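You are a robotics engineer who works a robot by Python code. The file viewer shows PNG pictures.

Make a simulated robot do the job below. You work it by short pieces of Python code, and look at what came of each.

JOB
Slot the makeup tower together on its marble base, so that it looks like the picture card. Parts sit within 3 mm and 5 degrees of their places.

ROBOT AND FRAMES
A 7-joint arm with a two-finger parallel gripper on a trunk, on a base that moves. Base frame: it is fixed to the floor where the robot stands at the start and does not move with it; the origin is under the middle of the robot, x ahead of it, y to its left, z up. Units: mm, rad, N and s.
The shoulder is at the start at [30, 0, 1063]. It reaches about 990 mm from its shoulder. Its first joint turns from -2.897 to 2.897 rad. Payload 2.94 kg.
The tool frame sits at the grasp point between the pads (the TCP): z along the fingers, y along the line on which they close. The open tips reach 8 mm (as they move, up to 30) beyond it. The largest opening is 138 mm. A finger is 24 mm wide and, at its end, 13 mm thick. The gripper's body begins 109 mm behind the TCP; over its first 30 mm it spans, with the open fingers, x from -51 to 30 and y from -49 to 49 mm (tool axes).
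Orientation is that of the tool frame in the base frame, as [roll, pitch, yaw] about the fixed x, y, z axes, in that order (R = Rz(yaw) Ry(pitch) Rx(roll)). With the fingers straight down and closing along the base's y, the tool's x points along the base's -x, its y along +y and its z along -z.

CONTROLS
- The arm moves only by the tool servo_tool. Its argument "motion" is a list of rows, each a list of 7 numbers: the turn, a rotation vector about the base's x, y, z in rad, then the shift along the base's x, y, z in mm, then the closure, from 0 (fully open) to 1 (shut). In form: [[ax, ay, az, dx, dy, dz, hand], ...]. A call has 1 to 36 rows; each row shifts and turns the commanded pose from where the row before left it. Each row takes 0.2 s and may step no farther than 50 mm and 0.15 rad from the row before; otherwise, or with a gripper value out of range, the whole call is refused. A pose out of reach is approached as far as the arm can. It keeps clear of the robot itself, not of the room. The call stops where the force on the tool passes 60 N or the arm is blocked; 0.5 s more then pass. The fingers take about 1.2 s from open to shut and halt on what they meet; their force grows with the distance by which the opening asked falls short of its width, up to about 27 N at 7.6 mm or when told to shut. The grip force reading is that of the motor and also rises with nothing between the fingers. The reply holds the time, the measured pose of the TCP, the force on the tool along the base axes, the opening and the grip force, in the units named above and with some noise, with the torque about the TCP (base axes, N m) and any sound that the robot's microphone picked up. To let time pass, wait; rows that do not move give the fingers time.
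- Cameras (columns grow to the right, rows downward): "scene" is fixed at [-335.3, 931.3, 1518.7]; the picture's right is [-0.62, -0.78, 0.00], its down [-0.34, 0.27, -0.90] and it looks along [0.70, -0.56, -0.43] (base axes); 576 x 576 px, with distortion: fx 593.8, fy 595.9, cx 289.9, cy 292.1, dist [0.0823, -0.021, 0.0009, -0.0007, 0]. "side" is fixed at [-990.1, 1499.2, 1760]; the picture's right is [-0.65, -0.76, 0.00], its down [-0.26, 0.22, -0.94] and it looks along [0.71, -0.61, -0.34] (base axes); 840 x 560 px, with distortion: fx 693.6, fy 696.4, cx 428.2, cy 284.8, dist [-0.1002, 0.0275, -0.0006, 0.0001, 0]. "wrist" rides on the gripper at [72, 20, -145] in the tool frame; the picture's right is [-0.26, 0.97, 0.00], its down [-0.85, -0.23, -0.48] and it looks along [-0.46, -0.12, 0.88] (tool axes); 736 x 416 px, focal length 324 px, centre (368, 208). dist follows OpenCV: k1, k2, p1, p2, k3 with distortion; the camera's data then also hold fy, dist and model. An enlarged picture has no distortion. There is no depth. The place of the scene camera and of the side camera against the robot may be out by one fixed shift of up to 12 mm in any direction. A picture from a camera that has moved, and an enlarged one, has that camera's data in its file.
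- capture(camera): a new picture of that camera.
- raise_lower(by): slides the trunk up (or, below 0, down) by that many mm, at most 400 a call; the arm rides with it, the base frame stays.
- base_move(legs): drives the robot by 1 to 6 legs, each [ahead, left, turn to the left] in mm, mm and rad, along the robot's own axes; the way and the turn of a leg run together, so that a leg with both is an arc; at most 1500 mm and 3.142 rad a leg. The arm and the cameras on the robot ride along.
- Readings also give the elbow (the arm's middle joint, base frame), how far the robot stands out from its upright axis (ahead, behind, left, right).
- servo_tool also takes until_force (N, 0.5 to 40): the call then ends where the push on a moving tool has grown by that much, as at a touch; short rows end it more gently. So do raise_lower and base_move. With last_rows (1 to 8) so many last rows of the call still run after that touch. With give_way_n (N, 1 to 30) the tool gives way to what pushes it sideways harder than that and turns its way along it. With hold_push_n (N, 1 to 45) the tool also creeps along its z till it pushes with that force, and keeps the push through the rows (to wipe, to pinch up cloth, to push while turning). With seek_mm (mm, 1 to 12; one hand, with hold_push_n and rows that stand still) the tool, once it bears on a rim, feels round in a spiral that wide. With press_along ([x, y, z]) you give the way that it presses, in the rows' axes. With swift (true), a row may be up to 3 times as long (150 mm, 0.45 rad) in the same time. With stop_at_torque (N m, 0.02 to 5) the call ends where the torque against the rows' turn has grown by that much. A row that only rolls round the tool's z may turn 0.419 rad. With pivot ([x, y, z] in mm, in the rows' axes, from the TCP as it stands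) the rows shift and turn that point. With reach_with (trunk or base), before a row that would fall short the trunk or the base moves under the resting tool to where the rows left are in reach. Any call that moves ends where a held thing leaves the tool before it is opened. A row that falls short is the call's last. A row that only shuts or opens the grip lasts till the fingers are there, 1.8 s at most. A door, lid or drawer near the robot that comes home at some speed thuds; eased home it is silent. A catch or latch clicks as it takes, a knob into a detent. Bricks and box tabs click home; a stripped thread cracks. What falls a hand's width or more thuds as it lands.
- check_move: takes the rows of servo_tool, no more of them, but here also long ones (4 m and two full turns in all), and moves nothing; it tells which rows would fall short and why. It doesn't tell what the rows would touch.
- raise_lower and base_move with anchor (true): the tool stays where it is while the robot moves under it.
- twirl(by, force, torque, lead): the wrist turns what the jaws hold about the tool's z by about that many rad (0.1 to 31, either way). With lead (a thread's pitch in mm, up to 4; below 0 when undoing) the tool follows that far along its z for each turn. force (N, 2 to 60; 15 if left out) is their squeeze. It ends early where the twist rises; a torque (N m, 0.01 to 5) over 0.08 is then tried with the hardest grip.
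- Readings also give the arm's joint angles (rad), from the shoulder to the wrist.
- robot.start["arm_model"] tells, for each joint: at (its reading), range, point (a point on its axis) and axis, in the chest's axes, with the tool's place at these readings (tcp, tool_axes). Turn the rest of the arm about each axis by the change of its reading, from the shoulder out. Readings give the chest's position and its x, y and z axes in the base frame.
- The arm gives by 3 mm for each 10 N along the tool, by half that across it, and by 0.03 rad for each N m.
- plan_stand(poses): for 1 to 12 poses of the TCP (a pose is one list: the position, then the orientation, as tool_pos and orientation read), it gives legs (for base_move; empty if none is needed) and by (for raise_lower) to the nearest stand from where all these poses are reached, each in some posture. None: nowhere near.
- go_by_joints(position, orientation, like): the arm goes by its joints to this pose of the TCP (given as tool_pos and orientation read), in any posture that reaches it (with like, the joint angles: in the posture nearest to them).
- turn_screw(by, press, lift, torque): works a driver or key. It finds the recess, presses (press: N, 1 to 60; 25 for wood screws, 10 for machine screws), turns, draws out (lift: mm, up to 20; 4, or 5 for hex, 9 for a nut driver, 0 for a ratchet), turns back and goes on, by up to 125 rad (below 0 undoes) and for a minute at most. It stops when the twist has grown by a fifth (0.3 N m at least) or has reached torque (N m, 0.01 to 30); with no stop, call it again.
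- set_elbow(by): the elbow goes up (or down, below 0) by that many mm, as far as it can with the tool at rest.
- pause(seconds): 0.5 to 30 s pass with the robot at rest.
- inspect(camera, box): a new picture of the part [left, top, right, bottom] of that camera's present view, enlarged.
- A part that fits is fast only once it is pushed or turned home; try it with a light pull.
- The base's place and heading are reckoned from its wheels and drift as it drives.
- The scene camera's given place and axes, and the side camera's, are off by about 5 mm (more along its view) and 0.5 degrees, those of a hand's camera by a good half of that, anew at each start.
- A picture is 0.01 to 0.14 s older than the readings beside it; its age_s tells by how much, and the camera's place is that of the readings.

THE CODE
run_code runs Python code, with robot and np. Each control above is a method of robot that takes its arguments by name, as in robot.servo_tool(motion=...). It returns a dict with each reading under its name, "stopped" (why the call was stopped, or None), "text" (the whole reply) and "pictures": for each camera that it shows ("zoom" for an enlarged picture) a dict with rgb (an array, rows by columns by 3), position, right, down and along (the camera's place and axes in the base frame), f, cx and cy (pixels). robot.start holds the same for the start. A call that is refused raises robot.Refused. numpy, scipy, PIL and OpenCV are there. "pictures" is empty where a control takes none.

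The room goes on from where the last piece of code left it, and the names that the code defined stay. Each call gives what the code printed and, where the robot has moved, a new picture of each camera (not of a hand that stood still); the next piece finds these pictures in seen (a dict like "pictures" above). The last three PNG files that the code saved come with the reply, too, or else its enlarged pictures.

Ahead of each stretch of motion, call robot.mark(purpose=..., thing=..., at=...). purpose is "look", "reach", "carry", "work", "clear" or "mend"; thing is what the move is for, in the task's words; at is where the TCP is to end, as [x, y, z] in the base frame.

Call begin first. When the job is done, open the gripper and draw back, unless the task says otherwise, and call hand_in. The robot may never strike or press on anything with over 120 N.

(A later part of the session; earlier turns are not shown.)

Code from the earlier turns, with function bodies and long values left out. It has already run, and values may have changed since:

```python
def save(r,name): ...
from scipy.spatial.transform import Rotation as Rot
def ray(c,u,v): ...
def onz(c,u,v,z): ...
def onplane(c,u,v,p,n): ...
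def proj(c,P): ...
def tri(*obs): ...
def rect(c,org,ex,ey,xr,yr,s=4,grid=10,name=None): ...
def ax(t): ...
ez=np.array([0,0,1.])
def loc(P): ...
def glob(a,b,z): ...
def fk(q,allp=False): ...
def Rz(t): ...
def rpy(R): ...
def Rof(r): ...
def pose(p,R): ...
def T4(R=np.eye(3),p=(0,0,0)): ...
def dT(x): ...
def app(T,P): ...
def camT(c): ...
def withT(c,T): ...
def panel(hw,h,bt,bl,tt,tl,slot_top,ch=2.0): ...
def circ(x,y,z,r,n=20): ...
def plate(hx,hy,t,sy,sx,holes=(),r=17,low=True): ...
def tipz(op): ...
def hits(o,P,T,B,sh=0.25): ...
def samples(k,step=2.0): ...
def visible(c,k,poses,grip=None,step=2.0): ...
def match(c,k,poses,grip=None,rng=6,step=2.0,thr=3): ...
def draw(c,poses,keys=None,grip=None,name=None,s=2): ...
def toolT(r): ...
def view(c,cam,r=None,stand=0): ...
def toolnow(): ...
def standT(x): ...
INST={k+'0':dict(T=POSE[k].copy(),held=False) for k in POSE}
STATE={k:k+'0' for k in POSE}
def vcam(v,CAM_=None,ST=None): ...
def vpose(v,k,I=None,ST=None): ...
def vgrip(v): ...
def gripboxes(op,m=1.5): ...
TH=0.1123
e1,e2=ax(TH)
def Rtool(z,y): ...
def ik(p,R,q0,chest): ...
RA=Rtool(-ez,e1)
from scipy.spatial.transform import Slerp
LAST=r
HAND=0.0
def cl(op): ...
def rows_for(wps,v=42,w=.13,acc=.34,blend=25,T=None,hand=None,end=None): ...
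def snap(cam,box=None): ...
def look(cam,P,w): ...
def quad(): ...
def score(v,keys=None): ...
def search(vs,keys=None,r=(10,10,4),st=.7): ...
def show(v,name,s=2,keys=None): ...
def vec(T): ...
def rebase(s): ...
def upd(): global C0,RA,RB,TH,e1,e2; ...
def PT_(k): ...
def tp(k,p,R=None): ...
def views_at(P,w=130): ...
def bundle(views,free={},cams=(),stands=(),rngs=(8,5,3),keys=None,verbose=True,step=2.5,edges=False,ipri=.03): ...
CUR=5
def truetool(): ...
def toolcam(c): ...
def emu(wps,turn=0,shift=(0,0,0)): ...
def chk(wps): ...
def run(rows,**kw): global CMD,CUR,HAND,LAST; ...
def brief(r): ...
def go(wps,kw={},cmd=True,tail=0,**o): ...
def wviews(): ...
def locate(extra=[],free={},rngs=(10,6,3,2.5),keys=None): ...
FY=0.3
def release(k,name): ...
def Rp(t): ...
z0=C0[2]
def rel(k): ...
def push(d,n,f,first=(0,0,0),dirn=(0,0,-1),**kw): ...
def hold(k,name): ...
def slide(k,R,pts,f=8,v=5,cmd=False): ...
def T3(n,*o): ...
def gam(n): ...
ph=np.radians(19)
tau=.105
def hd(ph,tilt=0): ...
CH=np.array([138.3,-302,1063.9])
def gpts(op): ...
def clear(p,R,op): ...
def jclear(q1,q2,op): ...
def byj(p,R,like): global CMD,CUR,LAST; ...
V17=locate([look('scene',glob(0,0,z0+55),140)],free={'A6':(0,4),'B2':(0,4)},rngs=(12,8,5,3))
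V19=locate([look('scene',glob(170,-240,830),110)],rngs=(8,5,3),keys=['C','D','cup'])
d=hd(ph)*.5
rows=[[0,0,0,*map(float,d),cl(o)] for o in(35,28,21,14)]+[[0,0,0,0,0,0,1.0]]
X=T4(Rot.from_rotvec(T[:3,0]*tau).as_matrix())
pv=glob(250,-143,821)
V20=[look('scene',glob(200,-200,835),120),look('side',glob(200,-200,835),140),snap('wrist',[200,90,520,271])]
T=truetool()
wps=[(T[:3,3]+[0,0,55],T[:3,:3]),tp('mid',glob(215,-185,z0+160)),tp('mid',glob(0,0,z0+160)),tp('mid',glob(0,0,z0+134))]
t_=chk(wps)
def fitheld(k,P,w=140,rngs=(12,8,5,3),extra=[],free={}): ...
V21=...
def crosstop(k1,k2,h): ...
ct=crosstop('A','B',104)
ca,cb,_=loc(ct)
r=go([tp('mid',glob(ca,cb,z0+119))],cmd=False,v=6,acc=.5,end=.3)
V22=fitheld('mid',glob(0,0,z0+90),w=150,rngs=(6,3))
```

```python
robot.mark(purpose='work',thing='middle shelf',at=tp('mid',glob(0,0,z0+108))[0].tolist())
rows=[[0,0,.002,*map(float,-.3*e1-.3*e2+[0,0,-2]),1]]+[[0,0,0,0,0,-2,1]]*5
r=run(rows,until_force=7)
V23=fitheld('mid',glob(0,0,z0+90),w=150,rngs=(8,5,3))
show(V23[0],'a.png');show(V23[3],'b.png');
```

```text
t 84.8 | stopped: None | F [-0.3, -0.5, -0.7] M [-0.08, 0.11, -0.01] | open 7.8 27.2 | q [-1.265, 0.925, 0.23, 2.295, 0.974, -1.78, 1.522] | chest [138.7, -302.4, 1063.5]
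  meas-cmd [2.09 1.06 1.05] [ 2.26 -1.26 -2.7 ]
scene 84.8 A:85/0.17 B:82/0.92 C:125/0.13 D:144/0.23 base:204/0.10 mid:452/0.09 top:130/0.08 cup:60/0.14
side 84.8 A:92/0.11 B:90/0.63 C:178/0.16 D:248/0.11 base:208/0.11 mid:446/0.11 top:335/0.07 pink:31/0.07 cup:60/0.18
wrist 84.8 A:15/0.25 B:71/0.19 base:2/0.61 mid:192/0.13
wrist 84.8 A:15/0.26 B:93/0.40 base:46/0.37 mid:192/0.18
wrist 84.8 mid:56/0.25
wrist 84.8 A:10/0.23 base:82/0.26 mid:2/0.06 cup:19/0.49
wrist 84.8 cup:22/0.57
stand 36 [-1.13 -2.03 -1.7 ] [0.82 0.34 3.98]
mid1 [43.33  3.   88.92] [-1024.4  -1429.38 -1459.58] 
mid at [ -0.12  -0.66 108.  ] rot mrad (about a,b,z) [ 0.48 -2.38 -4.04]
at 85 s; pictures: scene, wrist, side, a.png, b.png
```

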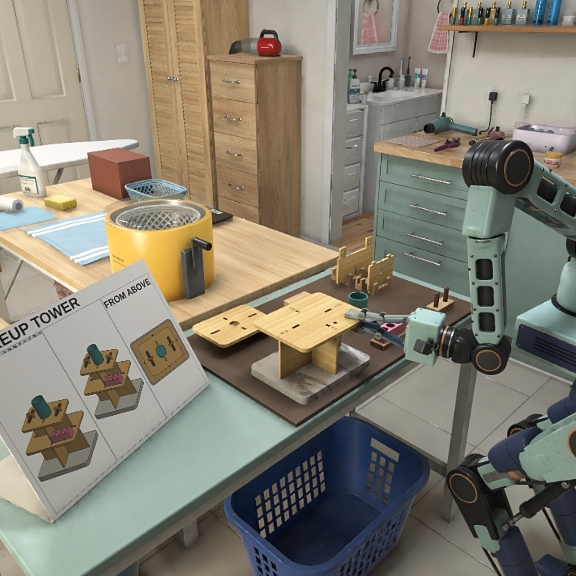

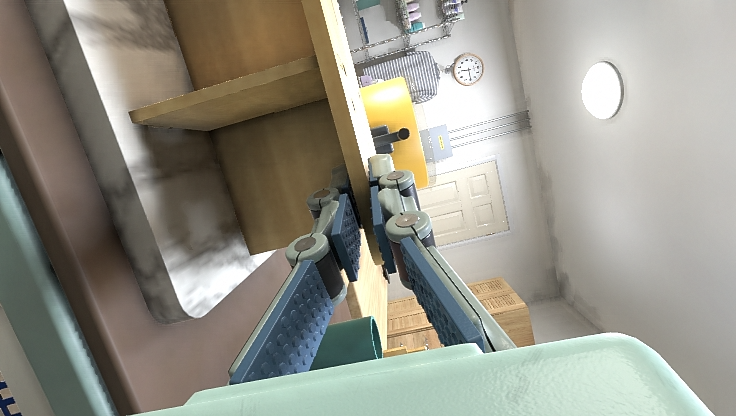

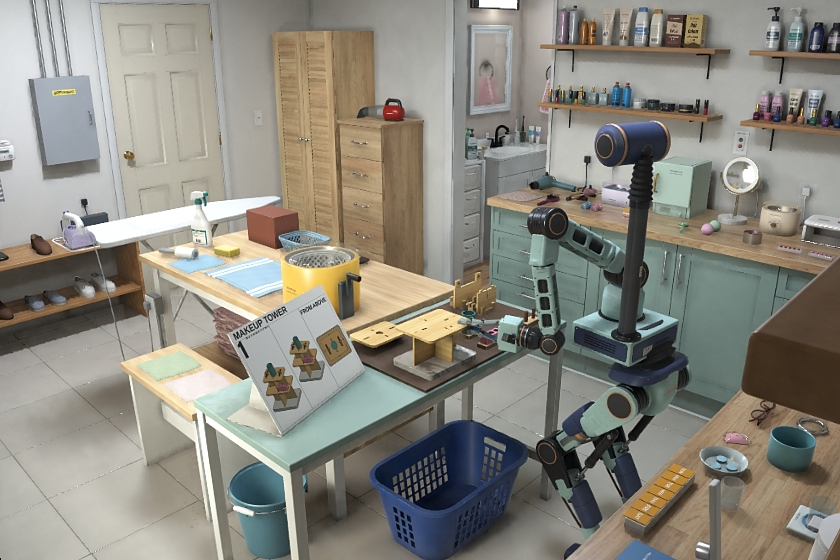

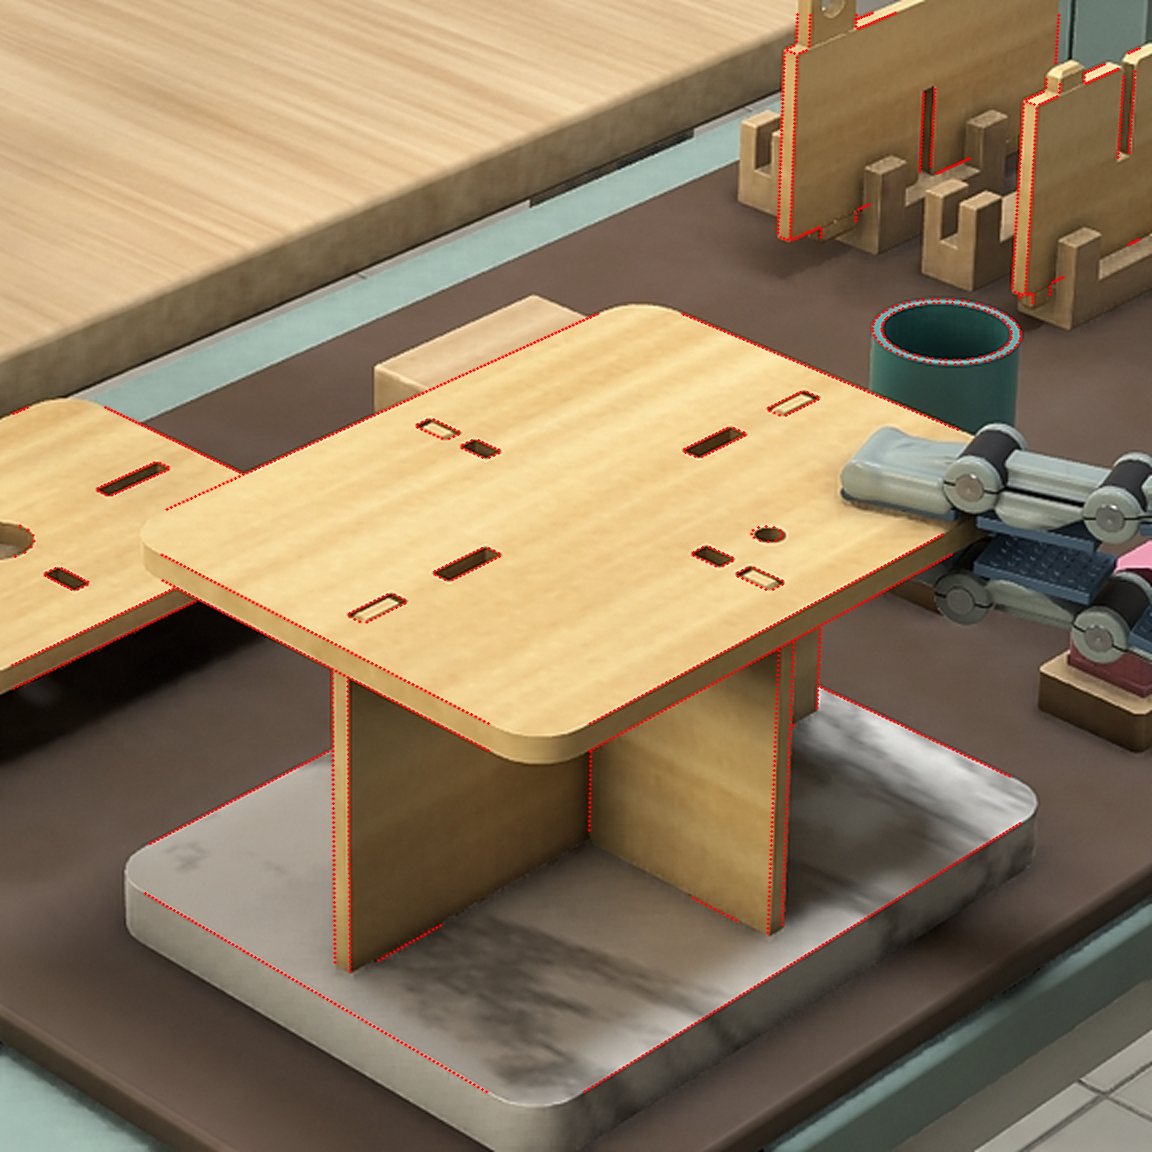

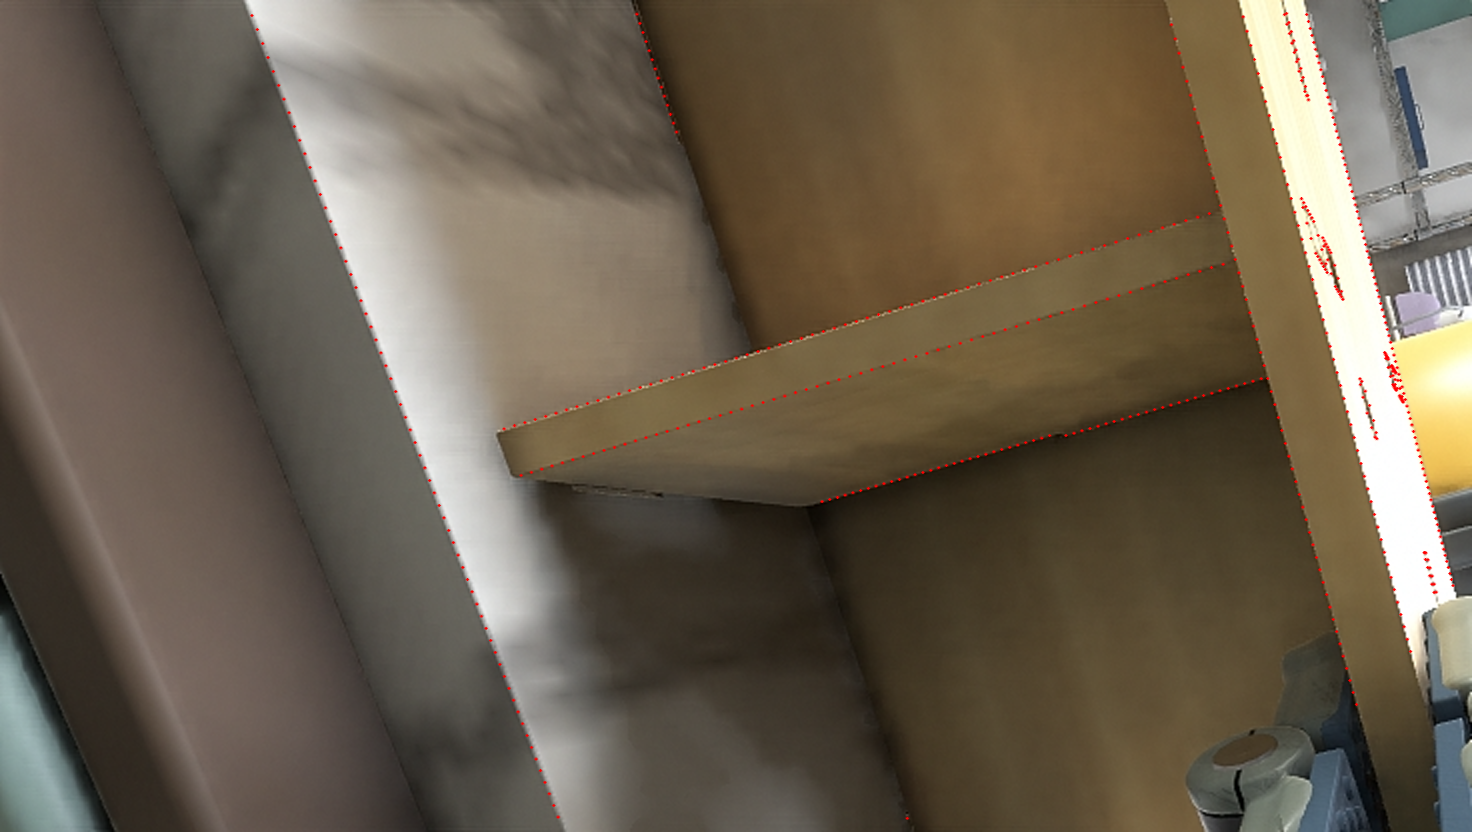

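```python
T=truetool();Rl=T[:3,:3]
back=T[:3,3]-60*hd(ph)
q=np.array(LAST['joint angles']);q,e=ik(back,Rl,q,CH);print(q,e)
pPink=glob(-50,-220,805.2+6+29.3)
for up,tl,zt in((60,.3,960),(90,.4,980),(110,.5,1000)):
    pu=back+[0,0,up]+10*hd(ph)-20*e2;Ru=Rtool(hd(ph+.15,tl),ez)
    qa,e=ik(pu,Ru,q,CH)
    pe=pPink.copy();pe[2]=zt
    qb,e2_=ik(pe,RA,np.array([-.75,.2,0,2.,0,1.,2.2]),CH);print(qa,qb,e,e2_,jclear(qa,qb,50))
    for f in np.linspace(0,1,6):
        p,R=fk(qa+(qb-qa)*f);print('   ',loc(p+CH),min(clear(p+CH,R,50).items(),key=lambda x:x[1]))
    print(chk([(back,Rl),(pu,Ru)]))
```

```text
[-1.35  0.95  0.32  2.37  1.12 -1.89  1.6 ] 0.0003117466447029118
[-2.35  0.53 -0.87  2.57  1.03 -0.82  1.6 ] [-0.75  0.22 -0.    1.97  0.    0.95  2.2 ] 19.565545523521436 4.571920520142263e-05 0
    [-115.58  -90.97  971.47] ('tower', 12)
    [-116.5   -65.39  895.27] ('tower', 0)
    [-120.87  -58.04  864.64] ('tower', 0)
    [-111.6   -76.88  872.62] ('tower', 0)
    [ -84.75 -130.2   906.79] ('tower', 0)
    [ -50. -220.  960.] ('cup', 64)
would fall short: row 2 (row 2: joint 4 at its end (1 is at the shoulder); short by 27.0 mm and 0.157 rad; the last pose is in reach with the trunk moved by -150.0 mm; with reach_with the robot looks for a plac
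[-2.15  0.18 -0.68  2.57  1.14 -0.83  1.19] [-0.75  0.2  -0.    1.94  0.    1.01  2.2 ] 11.841999370173877 7.831900846373806e-05 7
    [-116.11  -97.4  1003.76] ('tower', 41)
    [-119.89  -41.92  973.03] ('tower', 29)
    [-119.08  -23.79  955.85] ('tower', 26)
    [-106.31  -48.67  949.03] ('tower', 10)
    [ -80.66 -116.22  954.72] ('tower', 10)
    [ -50. -220.  980.] ('cup', 81)
would fall short: row 2 (row 2: joint 4 at its end (1 is at the shoulder); short by 45.0 mm and 0.227 rad; the last pose is in reach with the trunk moved by -100.0 mm; with reach_with the robot looks for a plac
[-1.24 -0.    0.21  2.56  1.27 -0.77  0.92] [-0.75  0.17 -0.    1.91  0.    1.06  2.2 ] 0.0038854230682403277 0.00016382413701058934 39
    [-117.77 -106.33 1022.08] ('tower', 59)
    [-123.16  -37.73 1015.1 ] ('tower', 60)
    [-123.59  -12.89 1007.86] ('tower', 64)
    [-110.93  -36.98  996.31] ('tower', 54)
    [ -83.53 -108.93  988.36] ('tower', 39)
    [ -50. -220. 1000.] ('cup', 100)
would fall short: row 2 (row 2: joint 4 at its end (1 is at the shoulder); short by 56.0 mm and 0.279 rad; another posture of the arm reaches the last pose; with reach_with the robot looks for a place from whic
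at 85 s; pictures: scene, wrist, side
```

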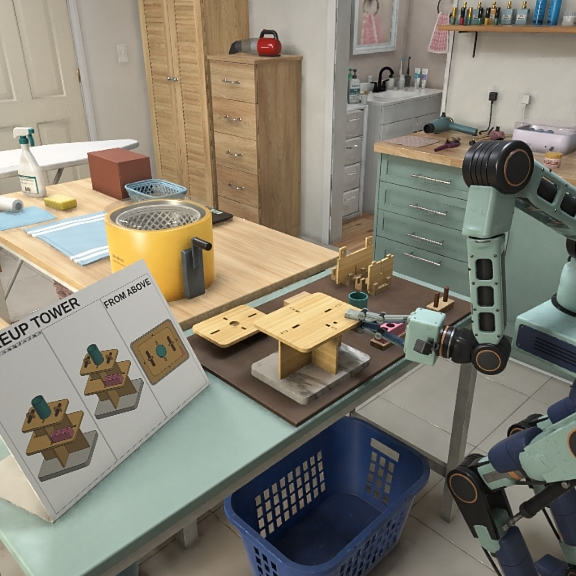

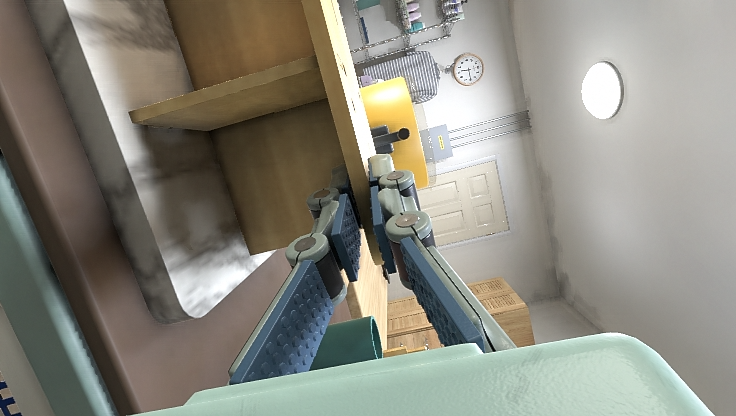

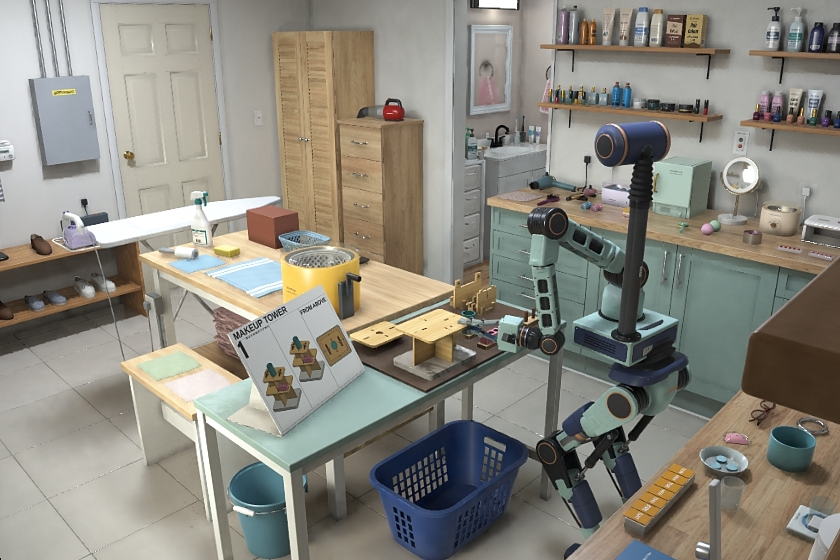

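```python
w1=(back+[0,0,48]+8*e2,Rtool(hd(ph-.05,.05),ez))
for (a,b,z,h_,tl,zt) in((-40,-70,1020,.6,.6,975),(-30,-100,1020,.65,.75,975),(-20,-130,1015,.65,.85,960),(-30,-150,1005,.65,.95,950)):
    pu=glob(a,b,z);Ru=Rtool(hd(h_,tl),ez)
    qa,e=ik(*w1,q,CH)
    for f in(.33,.66,1):qa,e=ik(w1[0]+(pu-w1[0])*f,Slerp([0,1],Rot.from_matrix([w1[1],Ru]))(f).as_matrix(),qa,CH)
    pe=pPink.copy();pe[2]=zt
    qb,e2_=ik(pe,RA,np.array([-.75,.2,0,2.,0,1.,2.2]),CH);print(qa,qb,round(e,1),jclear(qa,qb,50),chk([(back,Rl),w1,(pu,Ru)]))
    print('  rows only:',chk([(back,Rl),w1,(pu,Ru),(pe,RA),(pPink,RA),(glob(-46,-50,960),RA)]))
```

```text
[-0.89  0.08  0.26  2.36  1.03 -0.43  0.82] [-0.75  0.2  -0.    1.95  0.    0.99  2.2 ] 0.0 17 every row is in reach
  rows only: every row is in reach
[-0.83  0.02  0.18  2.32  1.56 -0.18  0.17] [-0.75  0.2  -0.    1.95  0.    0.99  2.2 ] 0.0 33 would fall short: row 3 (row 3: the arm would meet the robot's body; short by 29.0 mm and 0.209 rad; the last pose is in reach with the trunk moved by 50.0 mm; with reach_with the robot looks for a place from w
  rows only: would fall short: row 3 (row 3: the arm would meet the robot's body; short by 29.0 mm and 0.209 rad; another posture of the arm reaches the last pose; with reach_with the robot looks for a place from which the 
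[-0.8  -0.    0.1   2.29  2.54 -0.16 -0.87] [-0.75  0.22 -0.    1.97  0.    0.95  2.2 ] 0.0 29 would fall short: row 3 (row 3: the arm would meet the robot's body; short by 41.0 mm and 0.279 rad; the last pose is in reach with the trunk moved by 50.0 mm; with reach_with the robot looks for a place from w
  rows only: would fall short: row 3 (row 3: the arm would meet the robot's body; short by 41.0 mm and 0.279 rad; another posture of the arm reaches the last pose; with reach_with the robot looks for a place from which the 
[-0.72 -0.01  0.16  2.28 -0.24  0.26  1.89] [-0.75  0.24 -0.    1.98  0.    0.92  2.2 ] 0.0 55 would fall short: row 3 (row 3: the arm would meet the robot's body; short by 53.0 mm and 0.401 rad; the last pose is in reach with the trunk moved by -50.0 mm; with reach_with the robot looks for a place from 
  rows only: would fall short: row 3 (row 3: the arm would meet the robot's body; short by 53.0 mm and 0.401 rad; another posture of the arm reaches the last pose; with reach_with the robot looks for a place from which the
at 85 s; pictures: scene, wrist, side
```

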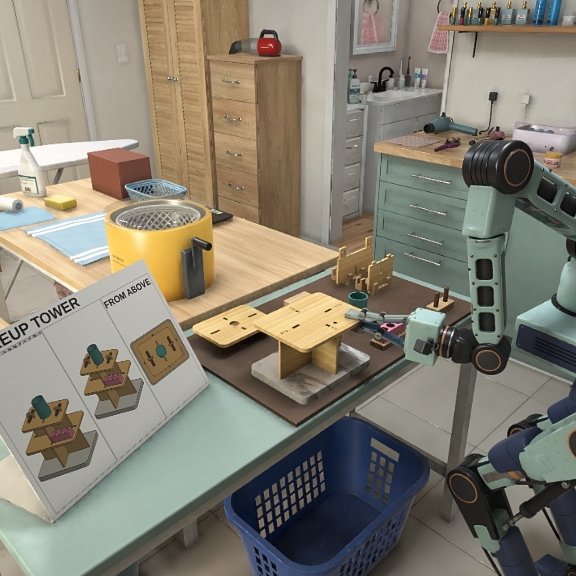

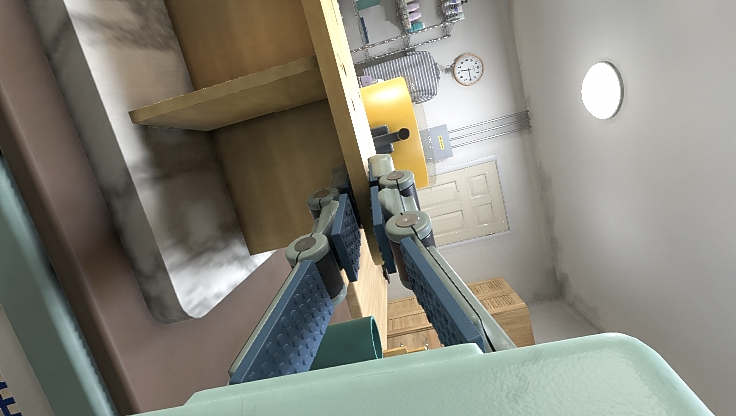

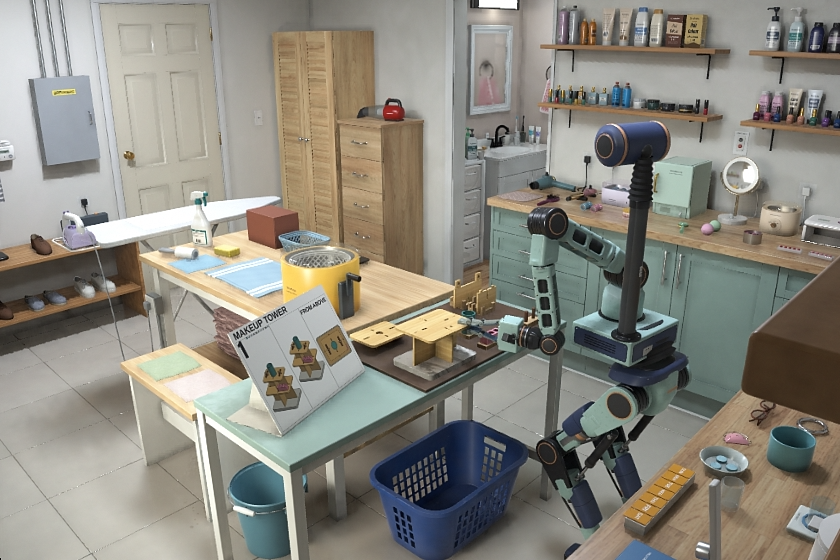

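```python
pu=glob(-28,-72,1024);Ru=Rtool(hd(.65,.6),ez);pe=pPink.copy();pe[2]=995
qb,_=ik(pe,RA,np.array([-.75,.2,0,2.,0,1.,2.2]),CH)
qa,e=ik(pu,Ru,np.array([-.89,.08,.26,2.36,1.03,-.43,.82]),CH);print(jclear(qa,qb,48))
wps=[(back,Rl,cl(34)),(*w1,cl(40)),(pu,Ru,cl(48))]
rows=rows_for(wps,T=truetool(),hand=cl(30),v=26,blend=10)
t_=robot.check_move(motion=rows)['text'];print(t_);assert t_.startswith('every') and jclear(qa,qb,48)>25
p,R=T[:3,3],T[:3,:3]
for w in rows:
    p=p+w[3:6];R=Rot.from_rotvec(w[:3]).as_matrix()@R;print(clear(p,R,40)['tower'],round(p[2]),end=' | ')
release('mid','mid2')
robot.mark(purpose='clear',thing='middle shelf',at=pu.tolist())
run([[0,0,0,0,0,0,cl(30)]])
r=go(wps,v=26,blend=10)
cm=jclear(np.array(LAST['joint angles']),qb,48);print(cm);assert cm>22 and not r['stopped']
robot.mark(purpose='reach',thing='pink lipstick holder',at=pPink.tolist())
byj(pe,RA,qb)
V24=locate([look('scene',glob(0,0,z0+90),140),look('side',glob(0,0,z0+90),150)],free={'mid2':range(6),'B2':(0,4,5),'A6':(0,4,5)},rngs=(12,8,5,3));rel('mid')
show(V24[4],'a.png');
```

```text
26
every row is in reach
0 912 | 0 912 | 0 912 | 9 921 | 11 946 | 12 966 | 21 978 | 31 990 | 42 1003 | 52 1014 | 59 1021 | 61 1024 | t 85.6 | stopped: None | F [-0.7, -0.5, -0.3] M [-0.03, -0.03, 0.0] | open 29.6 0.1 | q [-1.265, 0.929, 0.229, 2.293, 0.972, -1.78, 1.524] | chest [138.7, -302.4, 1063.5]
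   mean force : [-0.19, -0.11, -0.17]
  meas-cmd [ 1.27  0.97 -0.72] [ 0.94 -0.21 -3.11]
t 88.4 | stopped: None | F [1.3, 0.2, 0.4] M [0.01, -0.04, 0.0] | open 48.0 0.2 | q [-1.002, 0.075, 0.07, 2.34, 0.881, -0.339, 0.892] | chest [138.7, -302.5, 1063.6]
  meas-cmd [1.42 2.04 1.56] [0.46 1.17 2.35]
  err [1.44 2.12 1.55] [-0.94 -0.57  3.61] loc [ -26.33  -70.05 1025.55]
28
t 90.9 | stopped: None | F [0.6, 0.2, 0.8] M [-0.03, 0.02, -0.04] | open 48.0 0.2 | q [-0.75, 0.18, -0.007, 1.908, 0.002, 1.051, 2.21] | chest [138.8, -302.4, 1063.5]
[ -49.72 -220.    995.3 ]
wrist 90.9 pink:98/0.21
wrist 90.9 C:24/0.12 D:93/0.29 pink:78/0.27 cup:60/0.19
wrist 90.9 
wrist 90.9 C:150/0.27 D:250/0.18
scene 90.9 A:85/0.19 B:81/0.15 C:82/0.11 D:112/0.27 base:204/0.09 mid:487/0.09 top:107/0.05 pink:8/0.09 cup:60/0.15
side 90.9 A:92/0.21 B:91/0.17 C:124/0.12 D:205/0.13 base:208/0.09 mid:485/0.06 top:292/0.07 pink:126/0.10 cup:60/0.22
stand 39 [ 0.01 -0.72 -0.06] [-0.13  2.17  3.96]
mid2 [501.2  204.37 916.8 ] [ -0.35  -0.58 109.56] [  0.46  -0.83 916.8 ]
B2 [500.4  204.83 808.86] [    0.33     0.13 -1449.55] [ -0.27  -0.29 808.86]
A6 [501.06 204.63 808.95] [  1.13   1.03 115.36] [  0.36  -0.56 808.95]
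tool loc [ -48.15 -218.72  997.18]
mid at [  0.46  -0.83 107.69] rot mrad (about a,b,z) [-0.38 -0.56 -4.56]
at 91 s; pictures: scene, wrist, side, a.png
```

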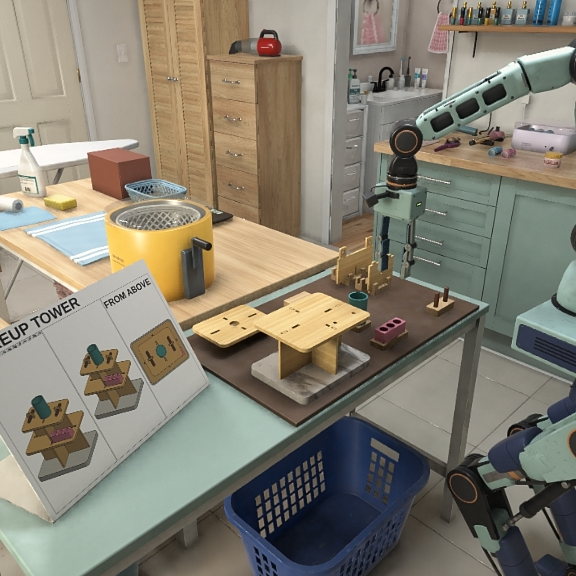

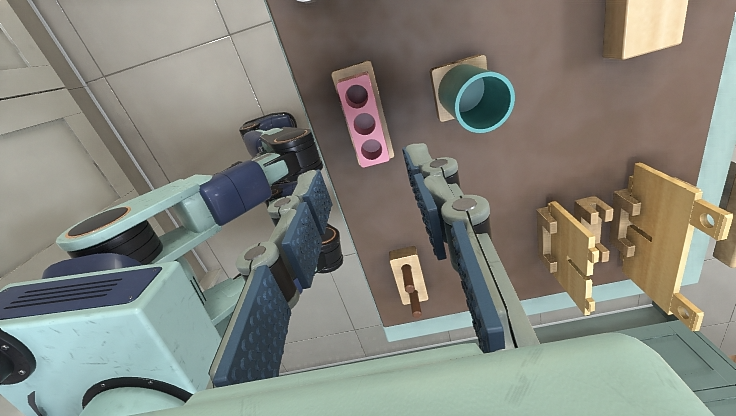

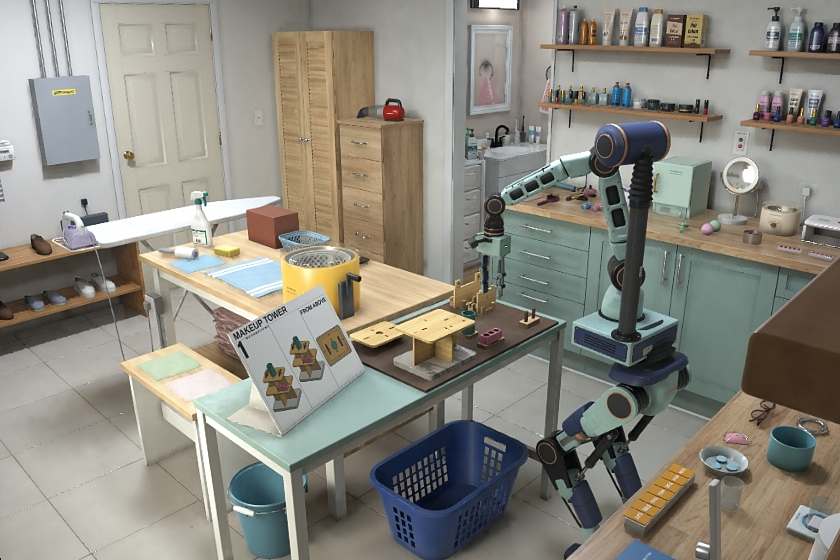

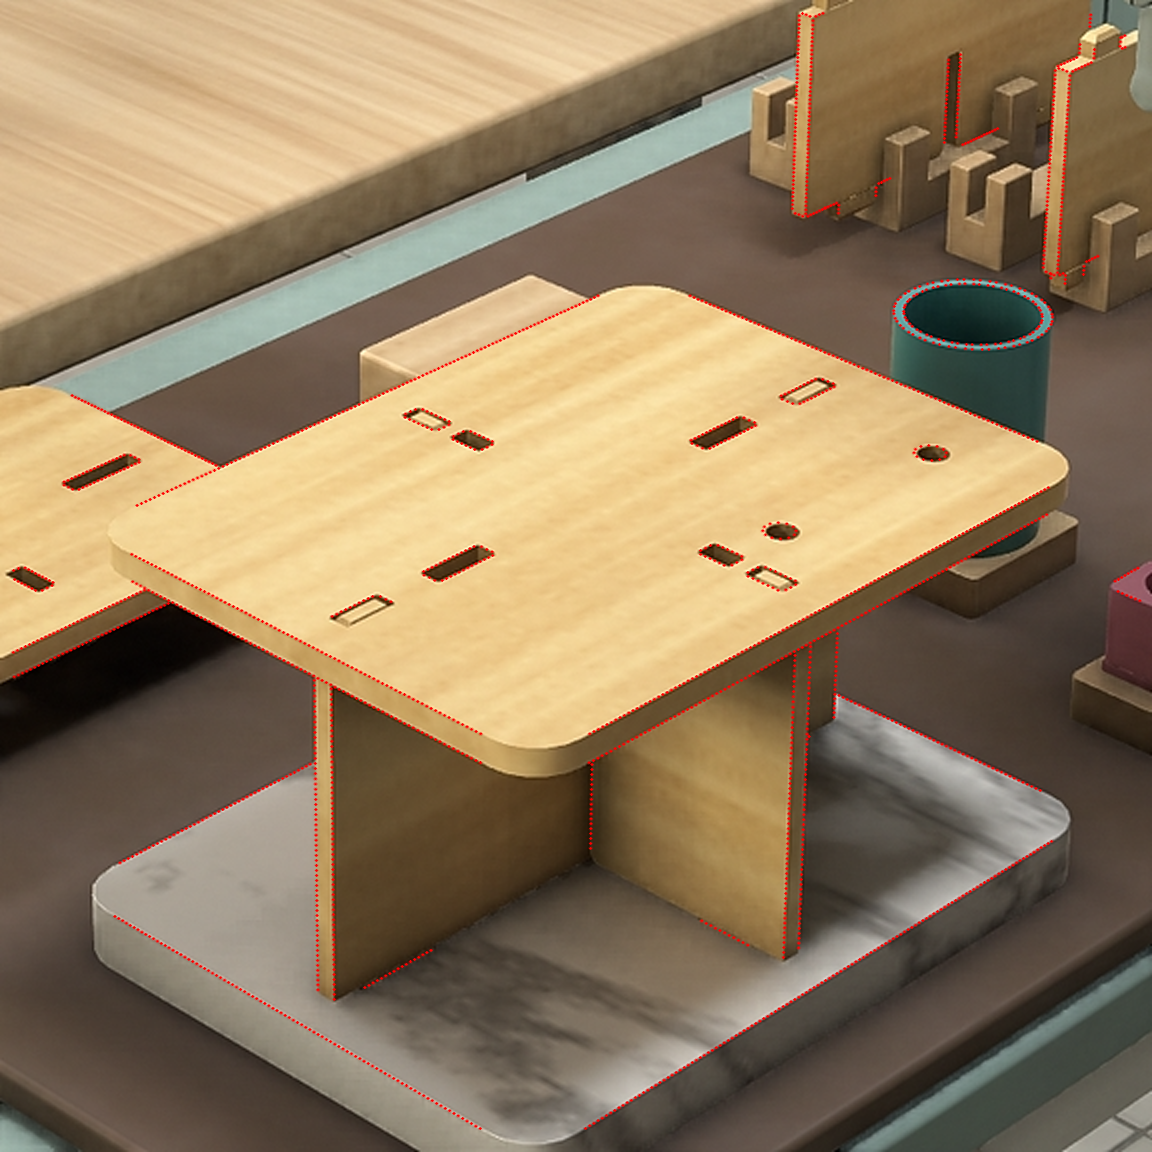

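```python
Vpin=[snap('wrist',[330,230,500,326])]
pPink=app(PT_('pink'),[0,0,35.5])-FY*RA[:,1]
go([(pPink,RA,cl(42))],v=32,end=.16,cmd=False)
V25=locate(rngs=(8,5,3))
print(np.linalg.inv(truetool())@PT_('pink'))
Tp=np.linalg.inv(truetool())@PT_('pink');assert abs(Tp[1,3])<3 and 31.5<Tp[2,3]<42
d=truetool()[:3,1]*(Tp[1,3]-FY)
r=run([[0,0,0,*map(float,d),cl(36)],[0,0,0,0,0,0,cl(20)]]);assert 27<r['opening']<32
hold('pink','pink1');INST['pink1']['T'][1,3]=FY
Tm=PT_('mid');Rm=Rz(np.arctan2(Tm[1,0],Tm[0,0]));pk=app(Tm,[-46,-50,0])
robot.mark(purpose='carry',thing='pink lipstick holder',at=tp('pink',pk,Rm)[0].tolist())
T=truetool()
r=go([(T[:3,3]+[0,0,145],),tp('pink',pk+[0,0,35],Rm),tp('pink',pk+[0,0,15],Rm)],v=36,blend=16,acc=.25,end=.18)
if not r['stopped']:
    V26=fitheld('pink',pk+[0,0,15],w=110)
    show(V26[0],'a.png');show(V26[2],'b.png')
```

```text
t 93.1 | stopped: None | F [-0.3, 0.0, 0.1] M [0.02, 0.04, -0.01] | open 42.2 0.0 | q [-0.752, 0.443, -0.007, 2.065, 0.002, 0.641, 2.199] | chest [138.7, -302.5, 1063.5]
  meas-cmd [0.37 1.88 1.07] [1.28 1.46 1.99]
  err [-0.25  1.83  0.78] [-4.72  5.48  6.99] loc [ -50.39 -218.25  841.49]
wrist 93.1 pink:54/0.20
wrist 93.1 pink:37/0.23 cup:41/0.28
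wrist 93.1 pink:44/0.30
wrist 93.1 C:47/0.11 pink:54/0.25 cup:34/0.25
stand 40 [ 0.52 -2.07 -0.34] [ 0.12 -1.12  1.55]
tool loc [ -50.02 -219.34  840.8 ]
[[-0.    1.   -0.   -0.6 ]
 [ 1.    0.   -0.    0.07]
 [-0.   -0.   -1.   35.58]
 [ 0.    0.    0.    1.  ]]
t 94.1 | stopped: None | F [0.3, 0.0, 0.0] M [-0.02, 0.03, 0.01] | open 30.0 25.1 | q [-0.752, 0.442, -0.007, 2.068, 0.002, 0.639, 2.199] | chest [138.7, -302.5, 1063.5]
  meas-cmd [ 1.05  1.27 -0.32] [2.38 0.51 2.23]
t 97.2 | stopped: None | F [-0.3, -0.4, -0.8] M [0.02, -0.02, -0.01] | open 30.0 26.1 | q [-0.963, 0.531, 0.054, 1.482, -0.03, 1.138, 2.477] | chest [138.7, -302.4, 1063.5]
  meas-cmd [-0.26  1.86  0.6 ] [-1.1   0.29  4.35]
  err [-0.67  1.82  0.61] [-1.11  0.29  4.35] loc [-46.46 -48.68 966.59]
scene 97.2 A:11/0.13 B:69/0.14 C:146/0.14 D:2/0.36 base:48/0.14 mid:277/0.08 pink:54/0.11 cup:20/0.23
side 97.2 A:73/0.23 B:79/0.18 C:176/0.19 D:87/0.18 base:79/0.13 mid:409/0.08 top:58/0.14 pink:54/0.12 cup:27/0.28
wrist 97.2 mid:111/0.20 pink:59/0.33
wrist 97.2 mid:59/0.15 pink:47/0.36
wrist 97.2 mid:95/0.16 top:64/0.39 pink:25/0.44
wrist 97.2 pink:32/0.22
wrist 97.2 mid:30/0.10 pink:32/0.30 cup:38/0.33
stand 42 [ 0.73 -1.18 -0.64] [1.15 0.83 1.04]
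pink1 [-0.14  0.27 35.55] [-2220.83 -2219.36     7.38] 
pink at [-45.72 -48.15 122.07] rot mrad (about a,b,z) [1.65 1.88 4.83]
at 97 s; pictures: scene, wrist, side, a.png, b.png
```

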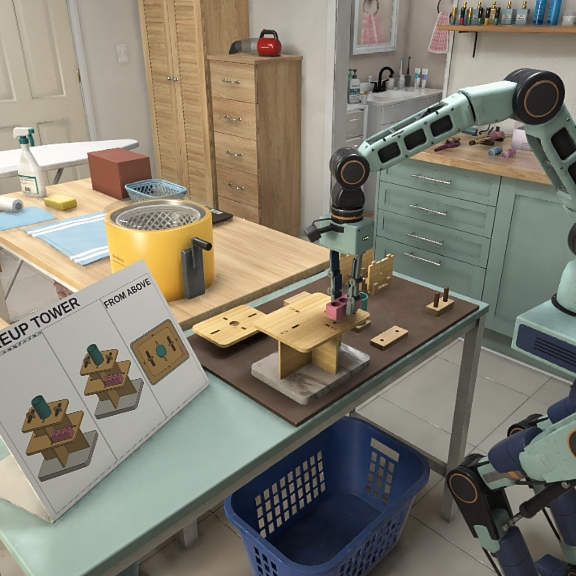

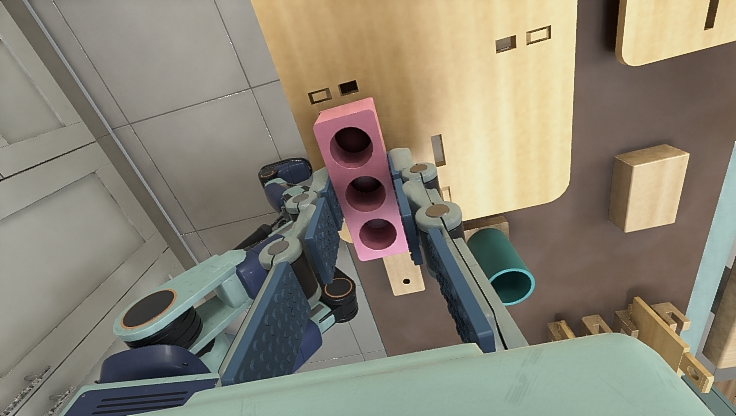

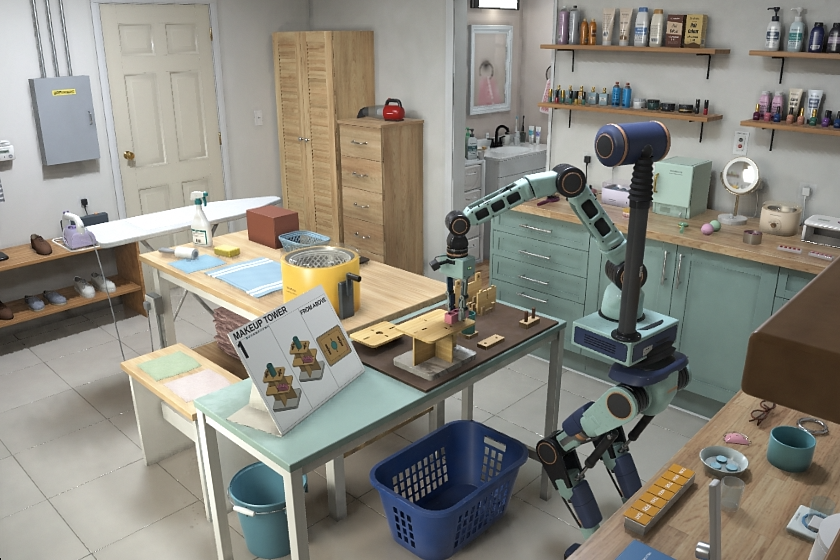

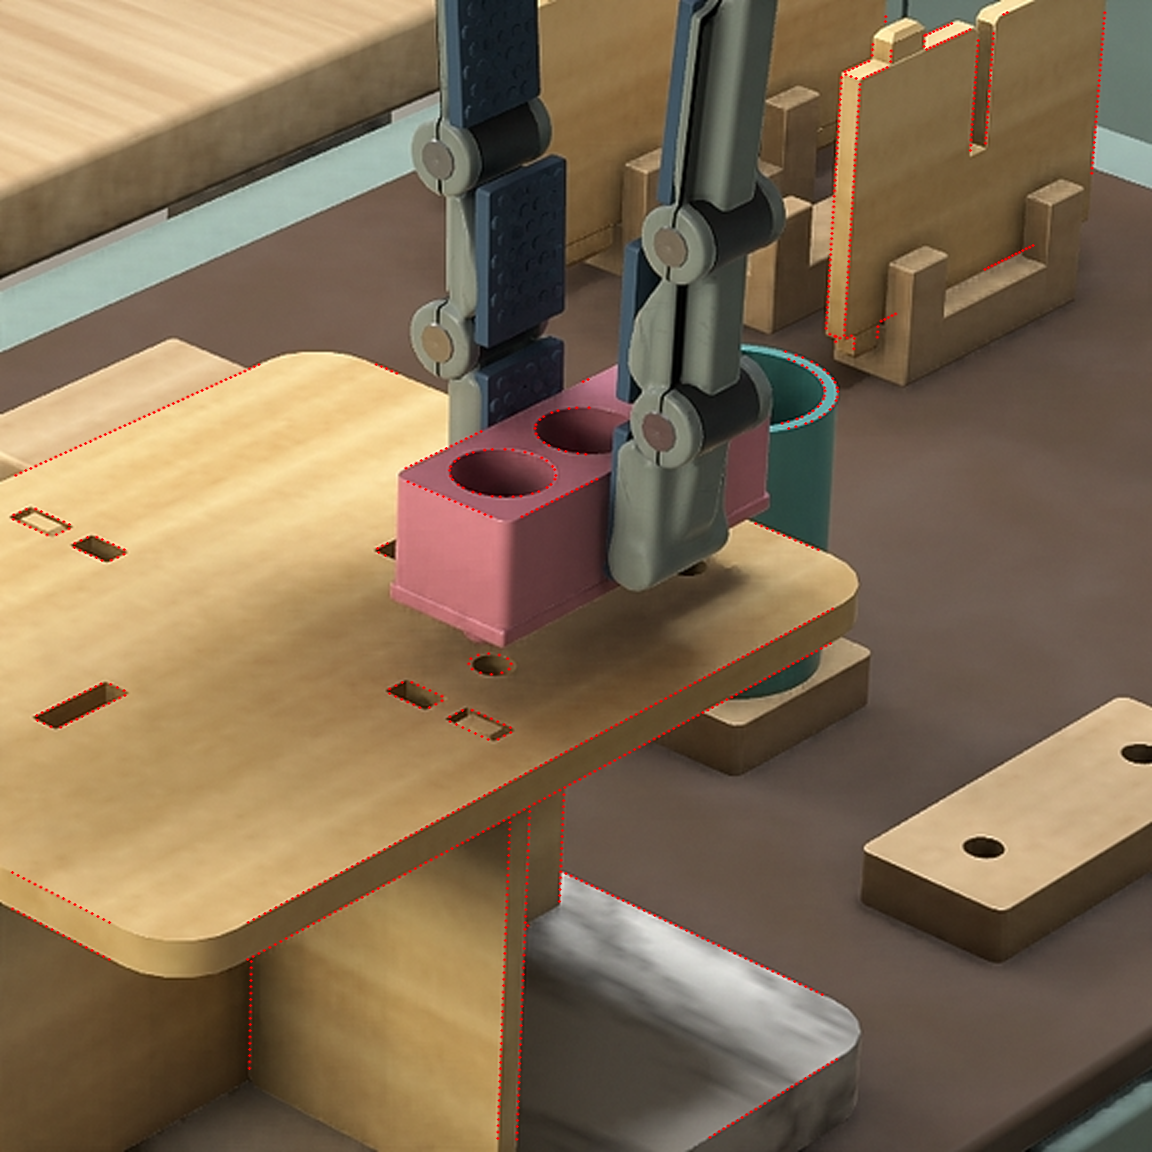

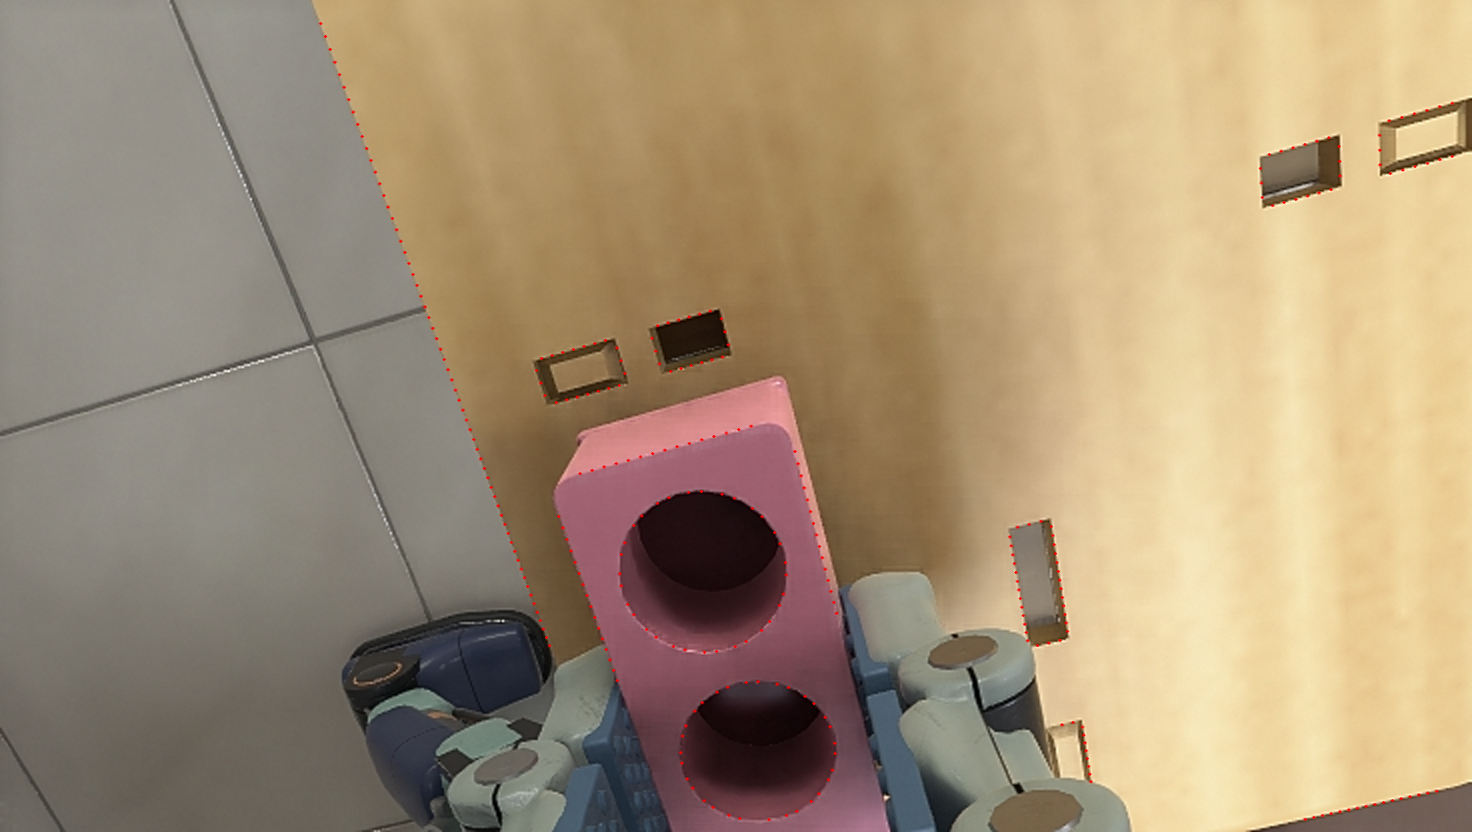

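```python
def off(k,p,R):
    T=truetool()@INST[STATE[k]]['T'] if INST[STATE[k]]['held'] else PT_(k)
    d=Rz(-TH)@(T[:3,3]-p);w=Rz(-TH)@Rot.from_matrix(T[:3,:3]@R.T).as_rotvec();print('offset',d,w*1000);return d,w
go([tp('pink',pk+[0,0,10.5],Rm)],cmd=False,v=4,acc=.6,end=.4)
V27=fitheld('pink',pk+[0,0,15],w=110,rngs=(6,3));d,w=off('pink',pk,Rm)
assert np.hypot(*d[:2])<1.3
robot.mark(purpose='work',thing='pink lipstick holder',at=tp('pink',pk,Rm)[0].tolist())
c=-.7*(d[0]*e1+d[1]*e2)
rows=[[0,0,0,*map(float,c+[0,0,-1.5]),HAND]]+[[0,0,0,0,0,-(d[2]+1.2)/5,HAND]]*5
r=run(rows,until_force=7)
V28=fitheld('pink',pk+[0,0,15],w=110,rngs=(8,5,3));off('pink',pk,Rm)
show(V28[0],'a.png');
```

```text
t 98.0 | stopped: None | F [1.0, -0.3, -1.1] M [-0.01, 0.02, 0.02] | open 30.0 24.9 | q [-0.96, 0.527, 0.051, 1.499, -0.028, 1.122, 2.482] | chest [138.7, -302.5, 1063.5]
  meas-cmd [-0.24  1.21  0.52] [1.37 3.05 5.53]
  err [ 0.01 -0.64 -0.09] [2.47 2.76 1.18] loc [-46.02 -50.95 962.76]
scene 98.0 A:11/0.11 B:69/0.14 C:146/0.15 D:2/0.32 base:48/0.15 mid:275/0.08 pink:54/0.13 cup:19/0.23
side 98.0 A:73/0.24 B:78/0.19 C:176/0.19 D:64/0.15 base:79/0.13 mid:404/0.08 top:58/0.15 pink:53/0.15 cup:25/0.27
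wrist 98.0 mid:114/0.14 pink:59/0.33
wrist 98.0 mid:59/0.11 pink:47/0.36
wrist 98.0 mid:96/0.13 top:54/0.57 pink:25/0.39
wrist 98.0 pink:32/0.21
wrist 98.0 D:29/0.15 mid:30/0.06 pink:32/0.30 cup:39/0.23
stand 43 [ 0.65 -1.66 -0.54] [ 0.31  0.25 -0.23]
pink1 [-0.15  0.25 35.57] [-2220.37 -2218.95     6.83] 
pink at [-45.89 -51.41 117.96] rot mrad (about a,b,z) [ 2.05  2.68 -4.68]
offset [-0.12 -0.79 10.27] [ 2.06  2.67 -0.12]
t 99.4 | stopped: None | F [-0.7, 0.6, 4.0] M [-0.05, 0.08, 0.09] | open 30.0 25.8 | q [-0.96, 0.538, 0.051, 1.513, -0.028, 1.096, 2.48] | chest [138.5, -302.6, 1063.6]
  meas-cmd [-0.46  0.34  3.49] [2.94 3.75 8.36]
scene 99.4 A:11/0.06 B:69/0.19 C:146/0.14 D:5/0.35 base:48/0.14 mid:258/0.42 pink:54/0.18 cup:21/0.24
side 99.4 A:73/0.22 B:80/0.18 C:176/0.19 D:20/0.33 base:79/0.14 mid:386/0.24 top:58/0.14 pink:54/0.15 cup:26/0.28
wrist 99.4 mid:97/0.33 pink:59/0.41
wrist 99.4 mid:57/0.29 pink:46/0.37
wrist 99.4 mid:87/0.34 top:46/0.17 pink:25/0.37
wrist 99.4 pink:32/0.25
wrist 99.4 D:29/0.18 mid:31/0.41 pink:32/0.21 cup:28/0.27
stand 44 [ 0.15 -1.59 -0.8 ] [-0.52 -2.47 -2.44]
pink1 [ 0.14  0.33 35.15] [-2218.06 -2218.31    11.12] 
pink at [-46.34 -50.87 107.62] rot mrad (about a,b,z) [ 5.97  0.1  -4.81]
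offset [-0.58 -0.25 -0.07] [ 5.97  0.08 -0.25]
at 99 s; pictures: scene, wrist, side, a.png
```

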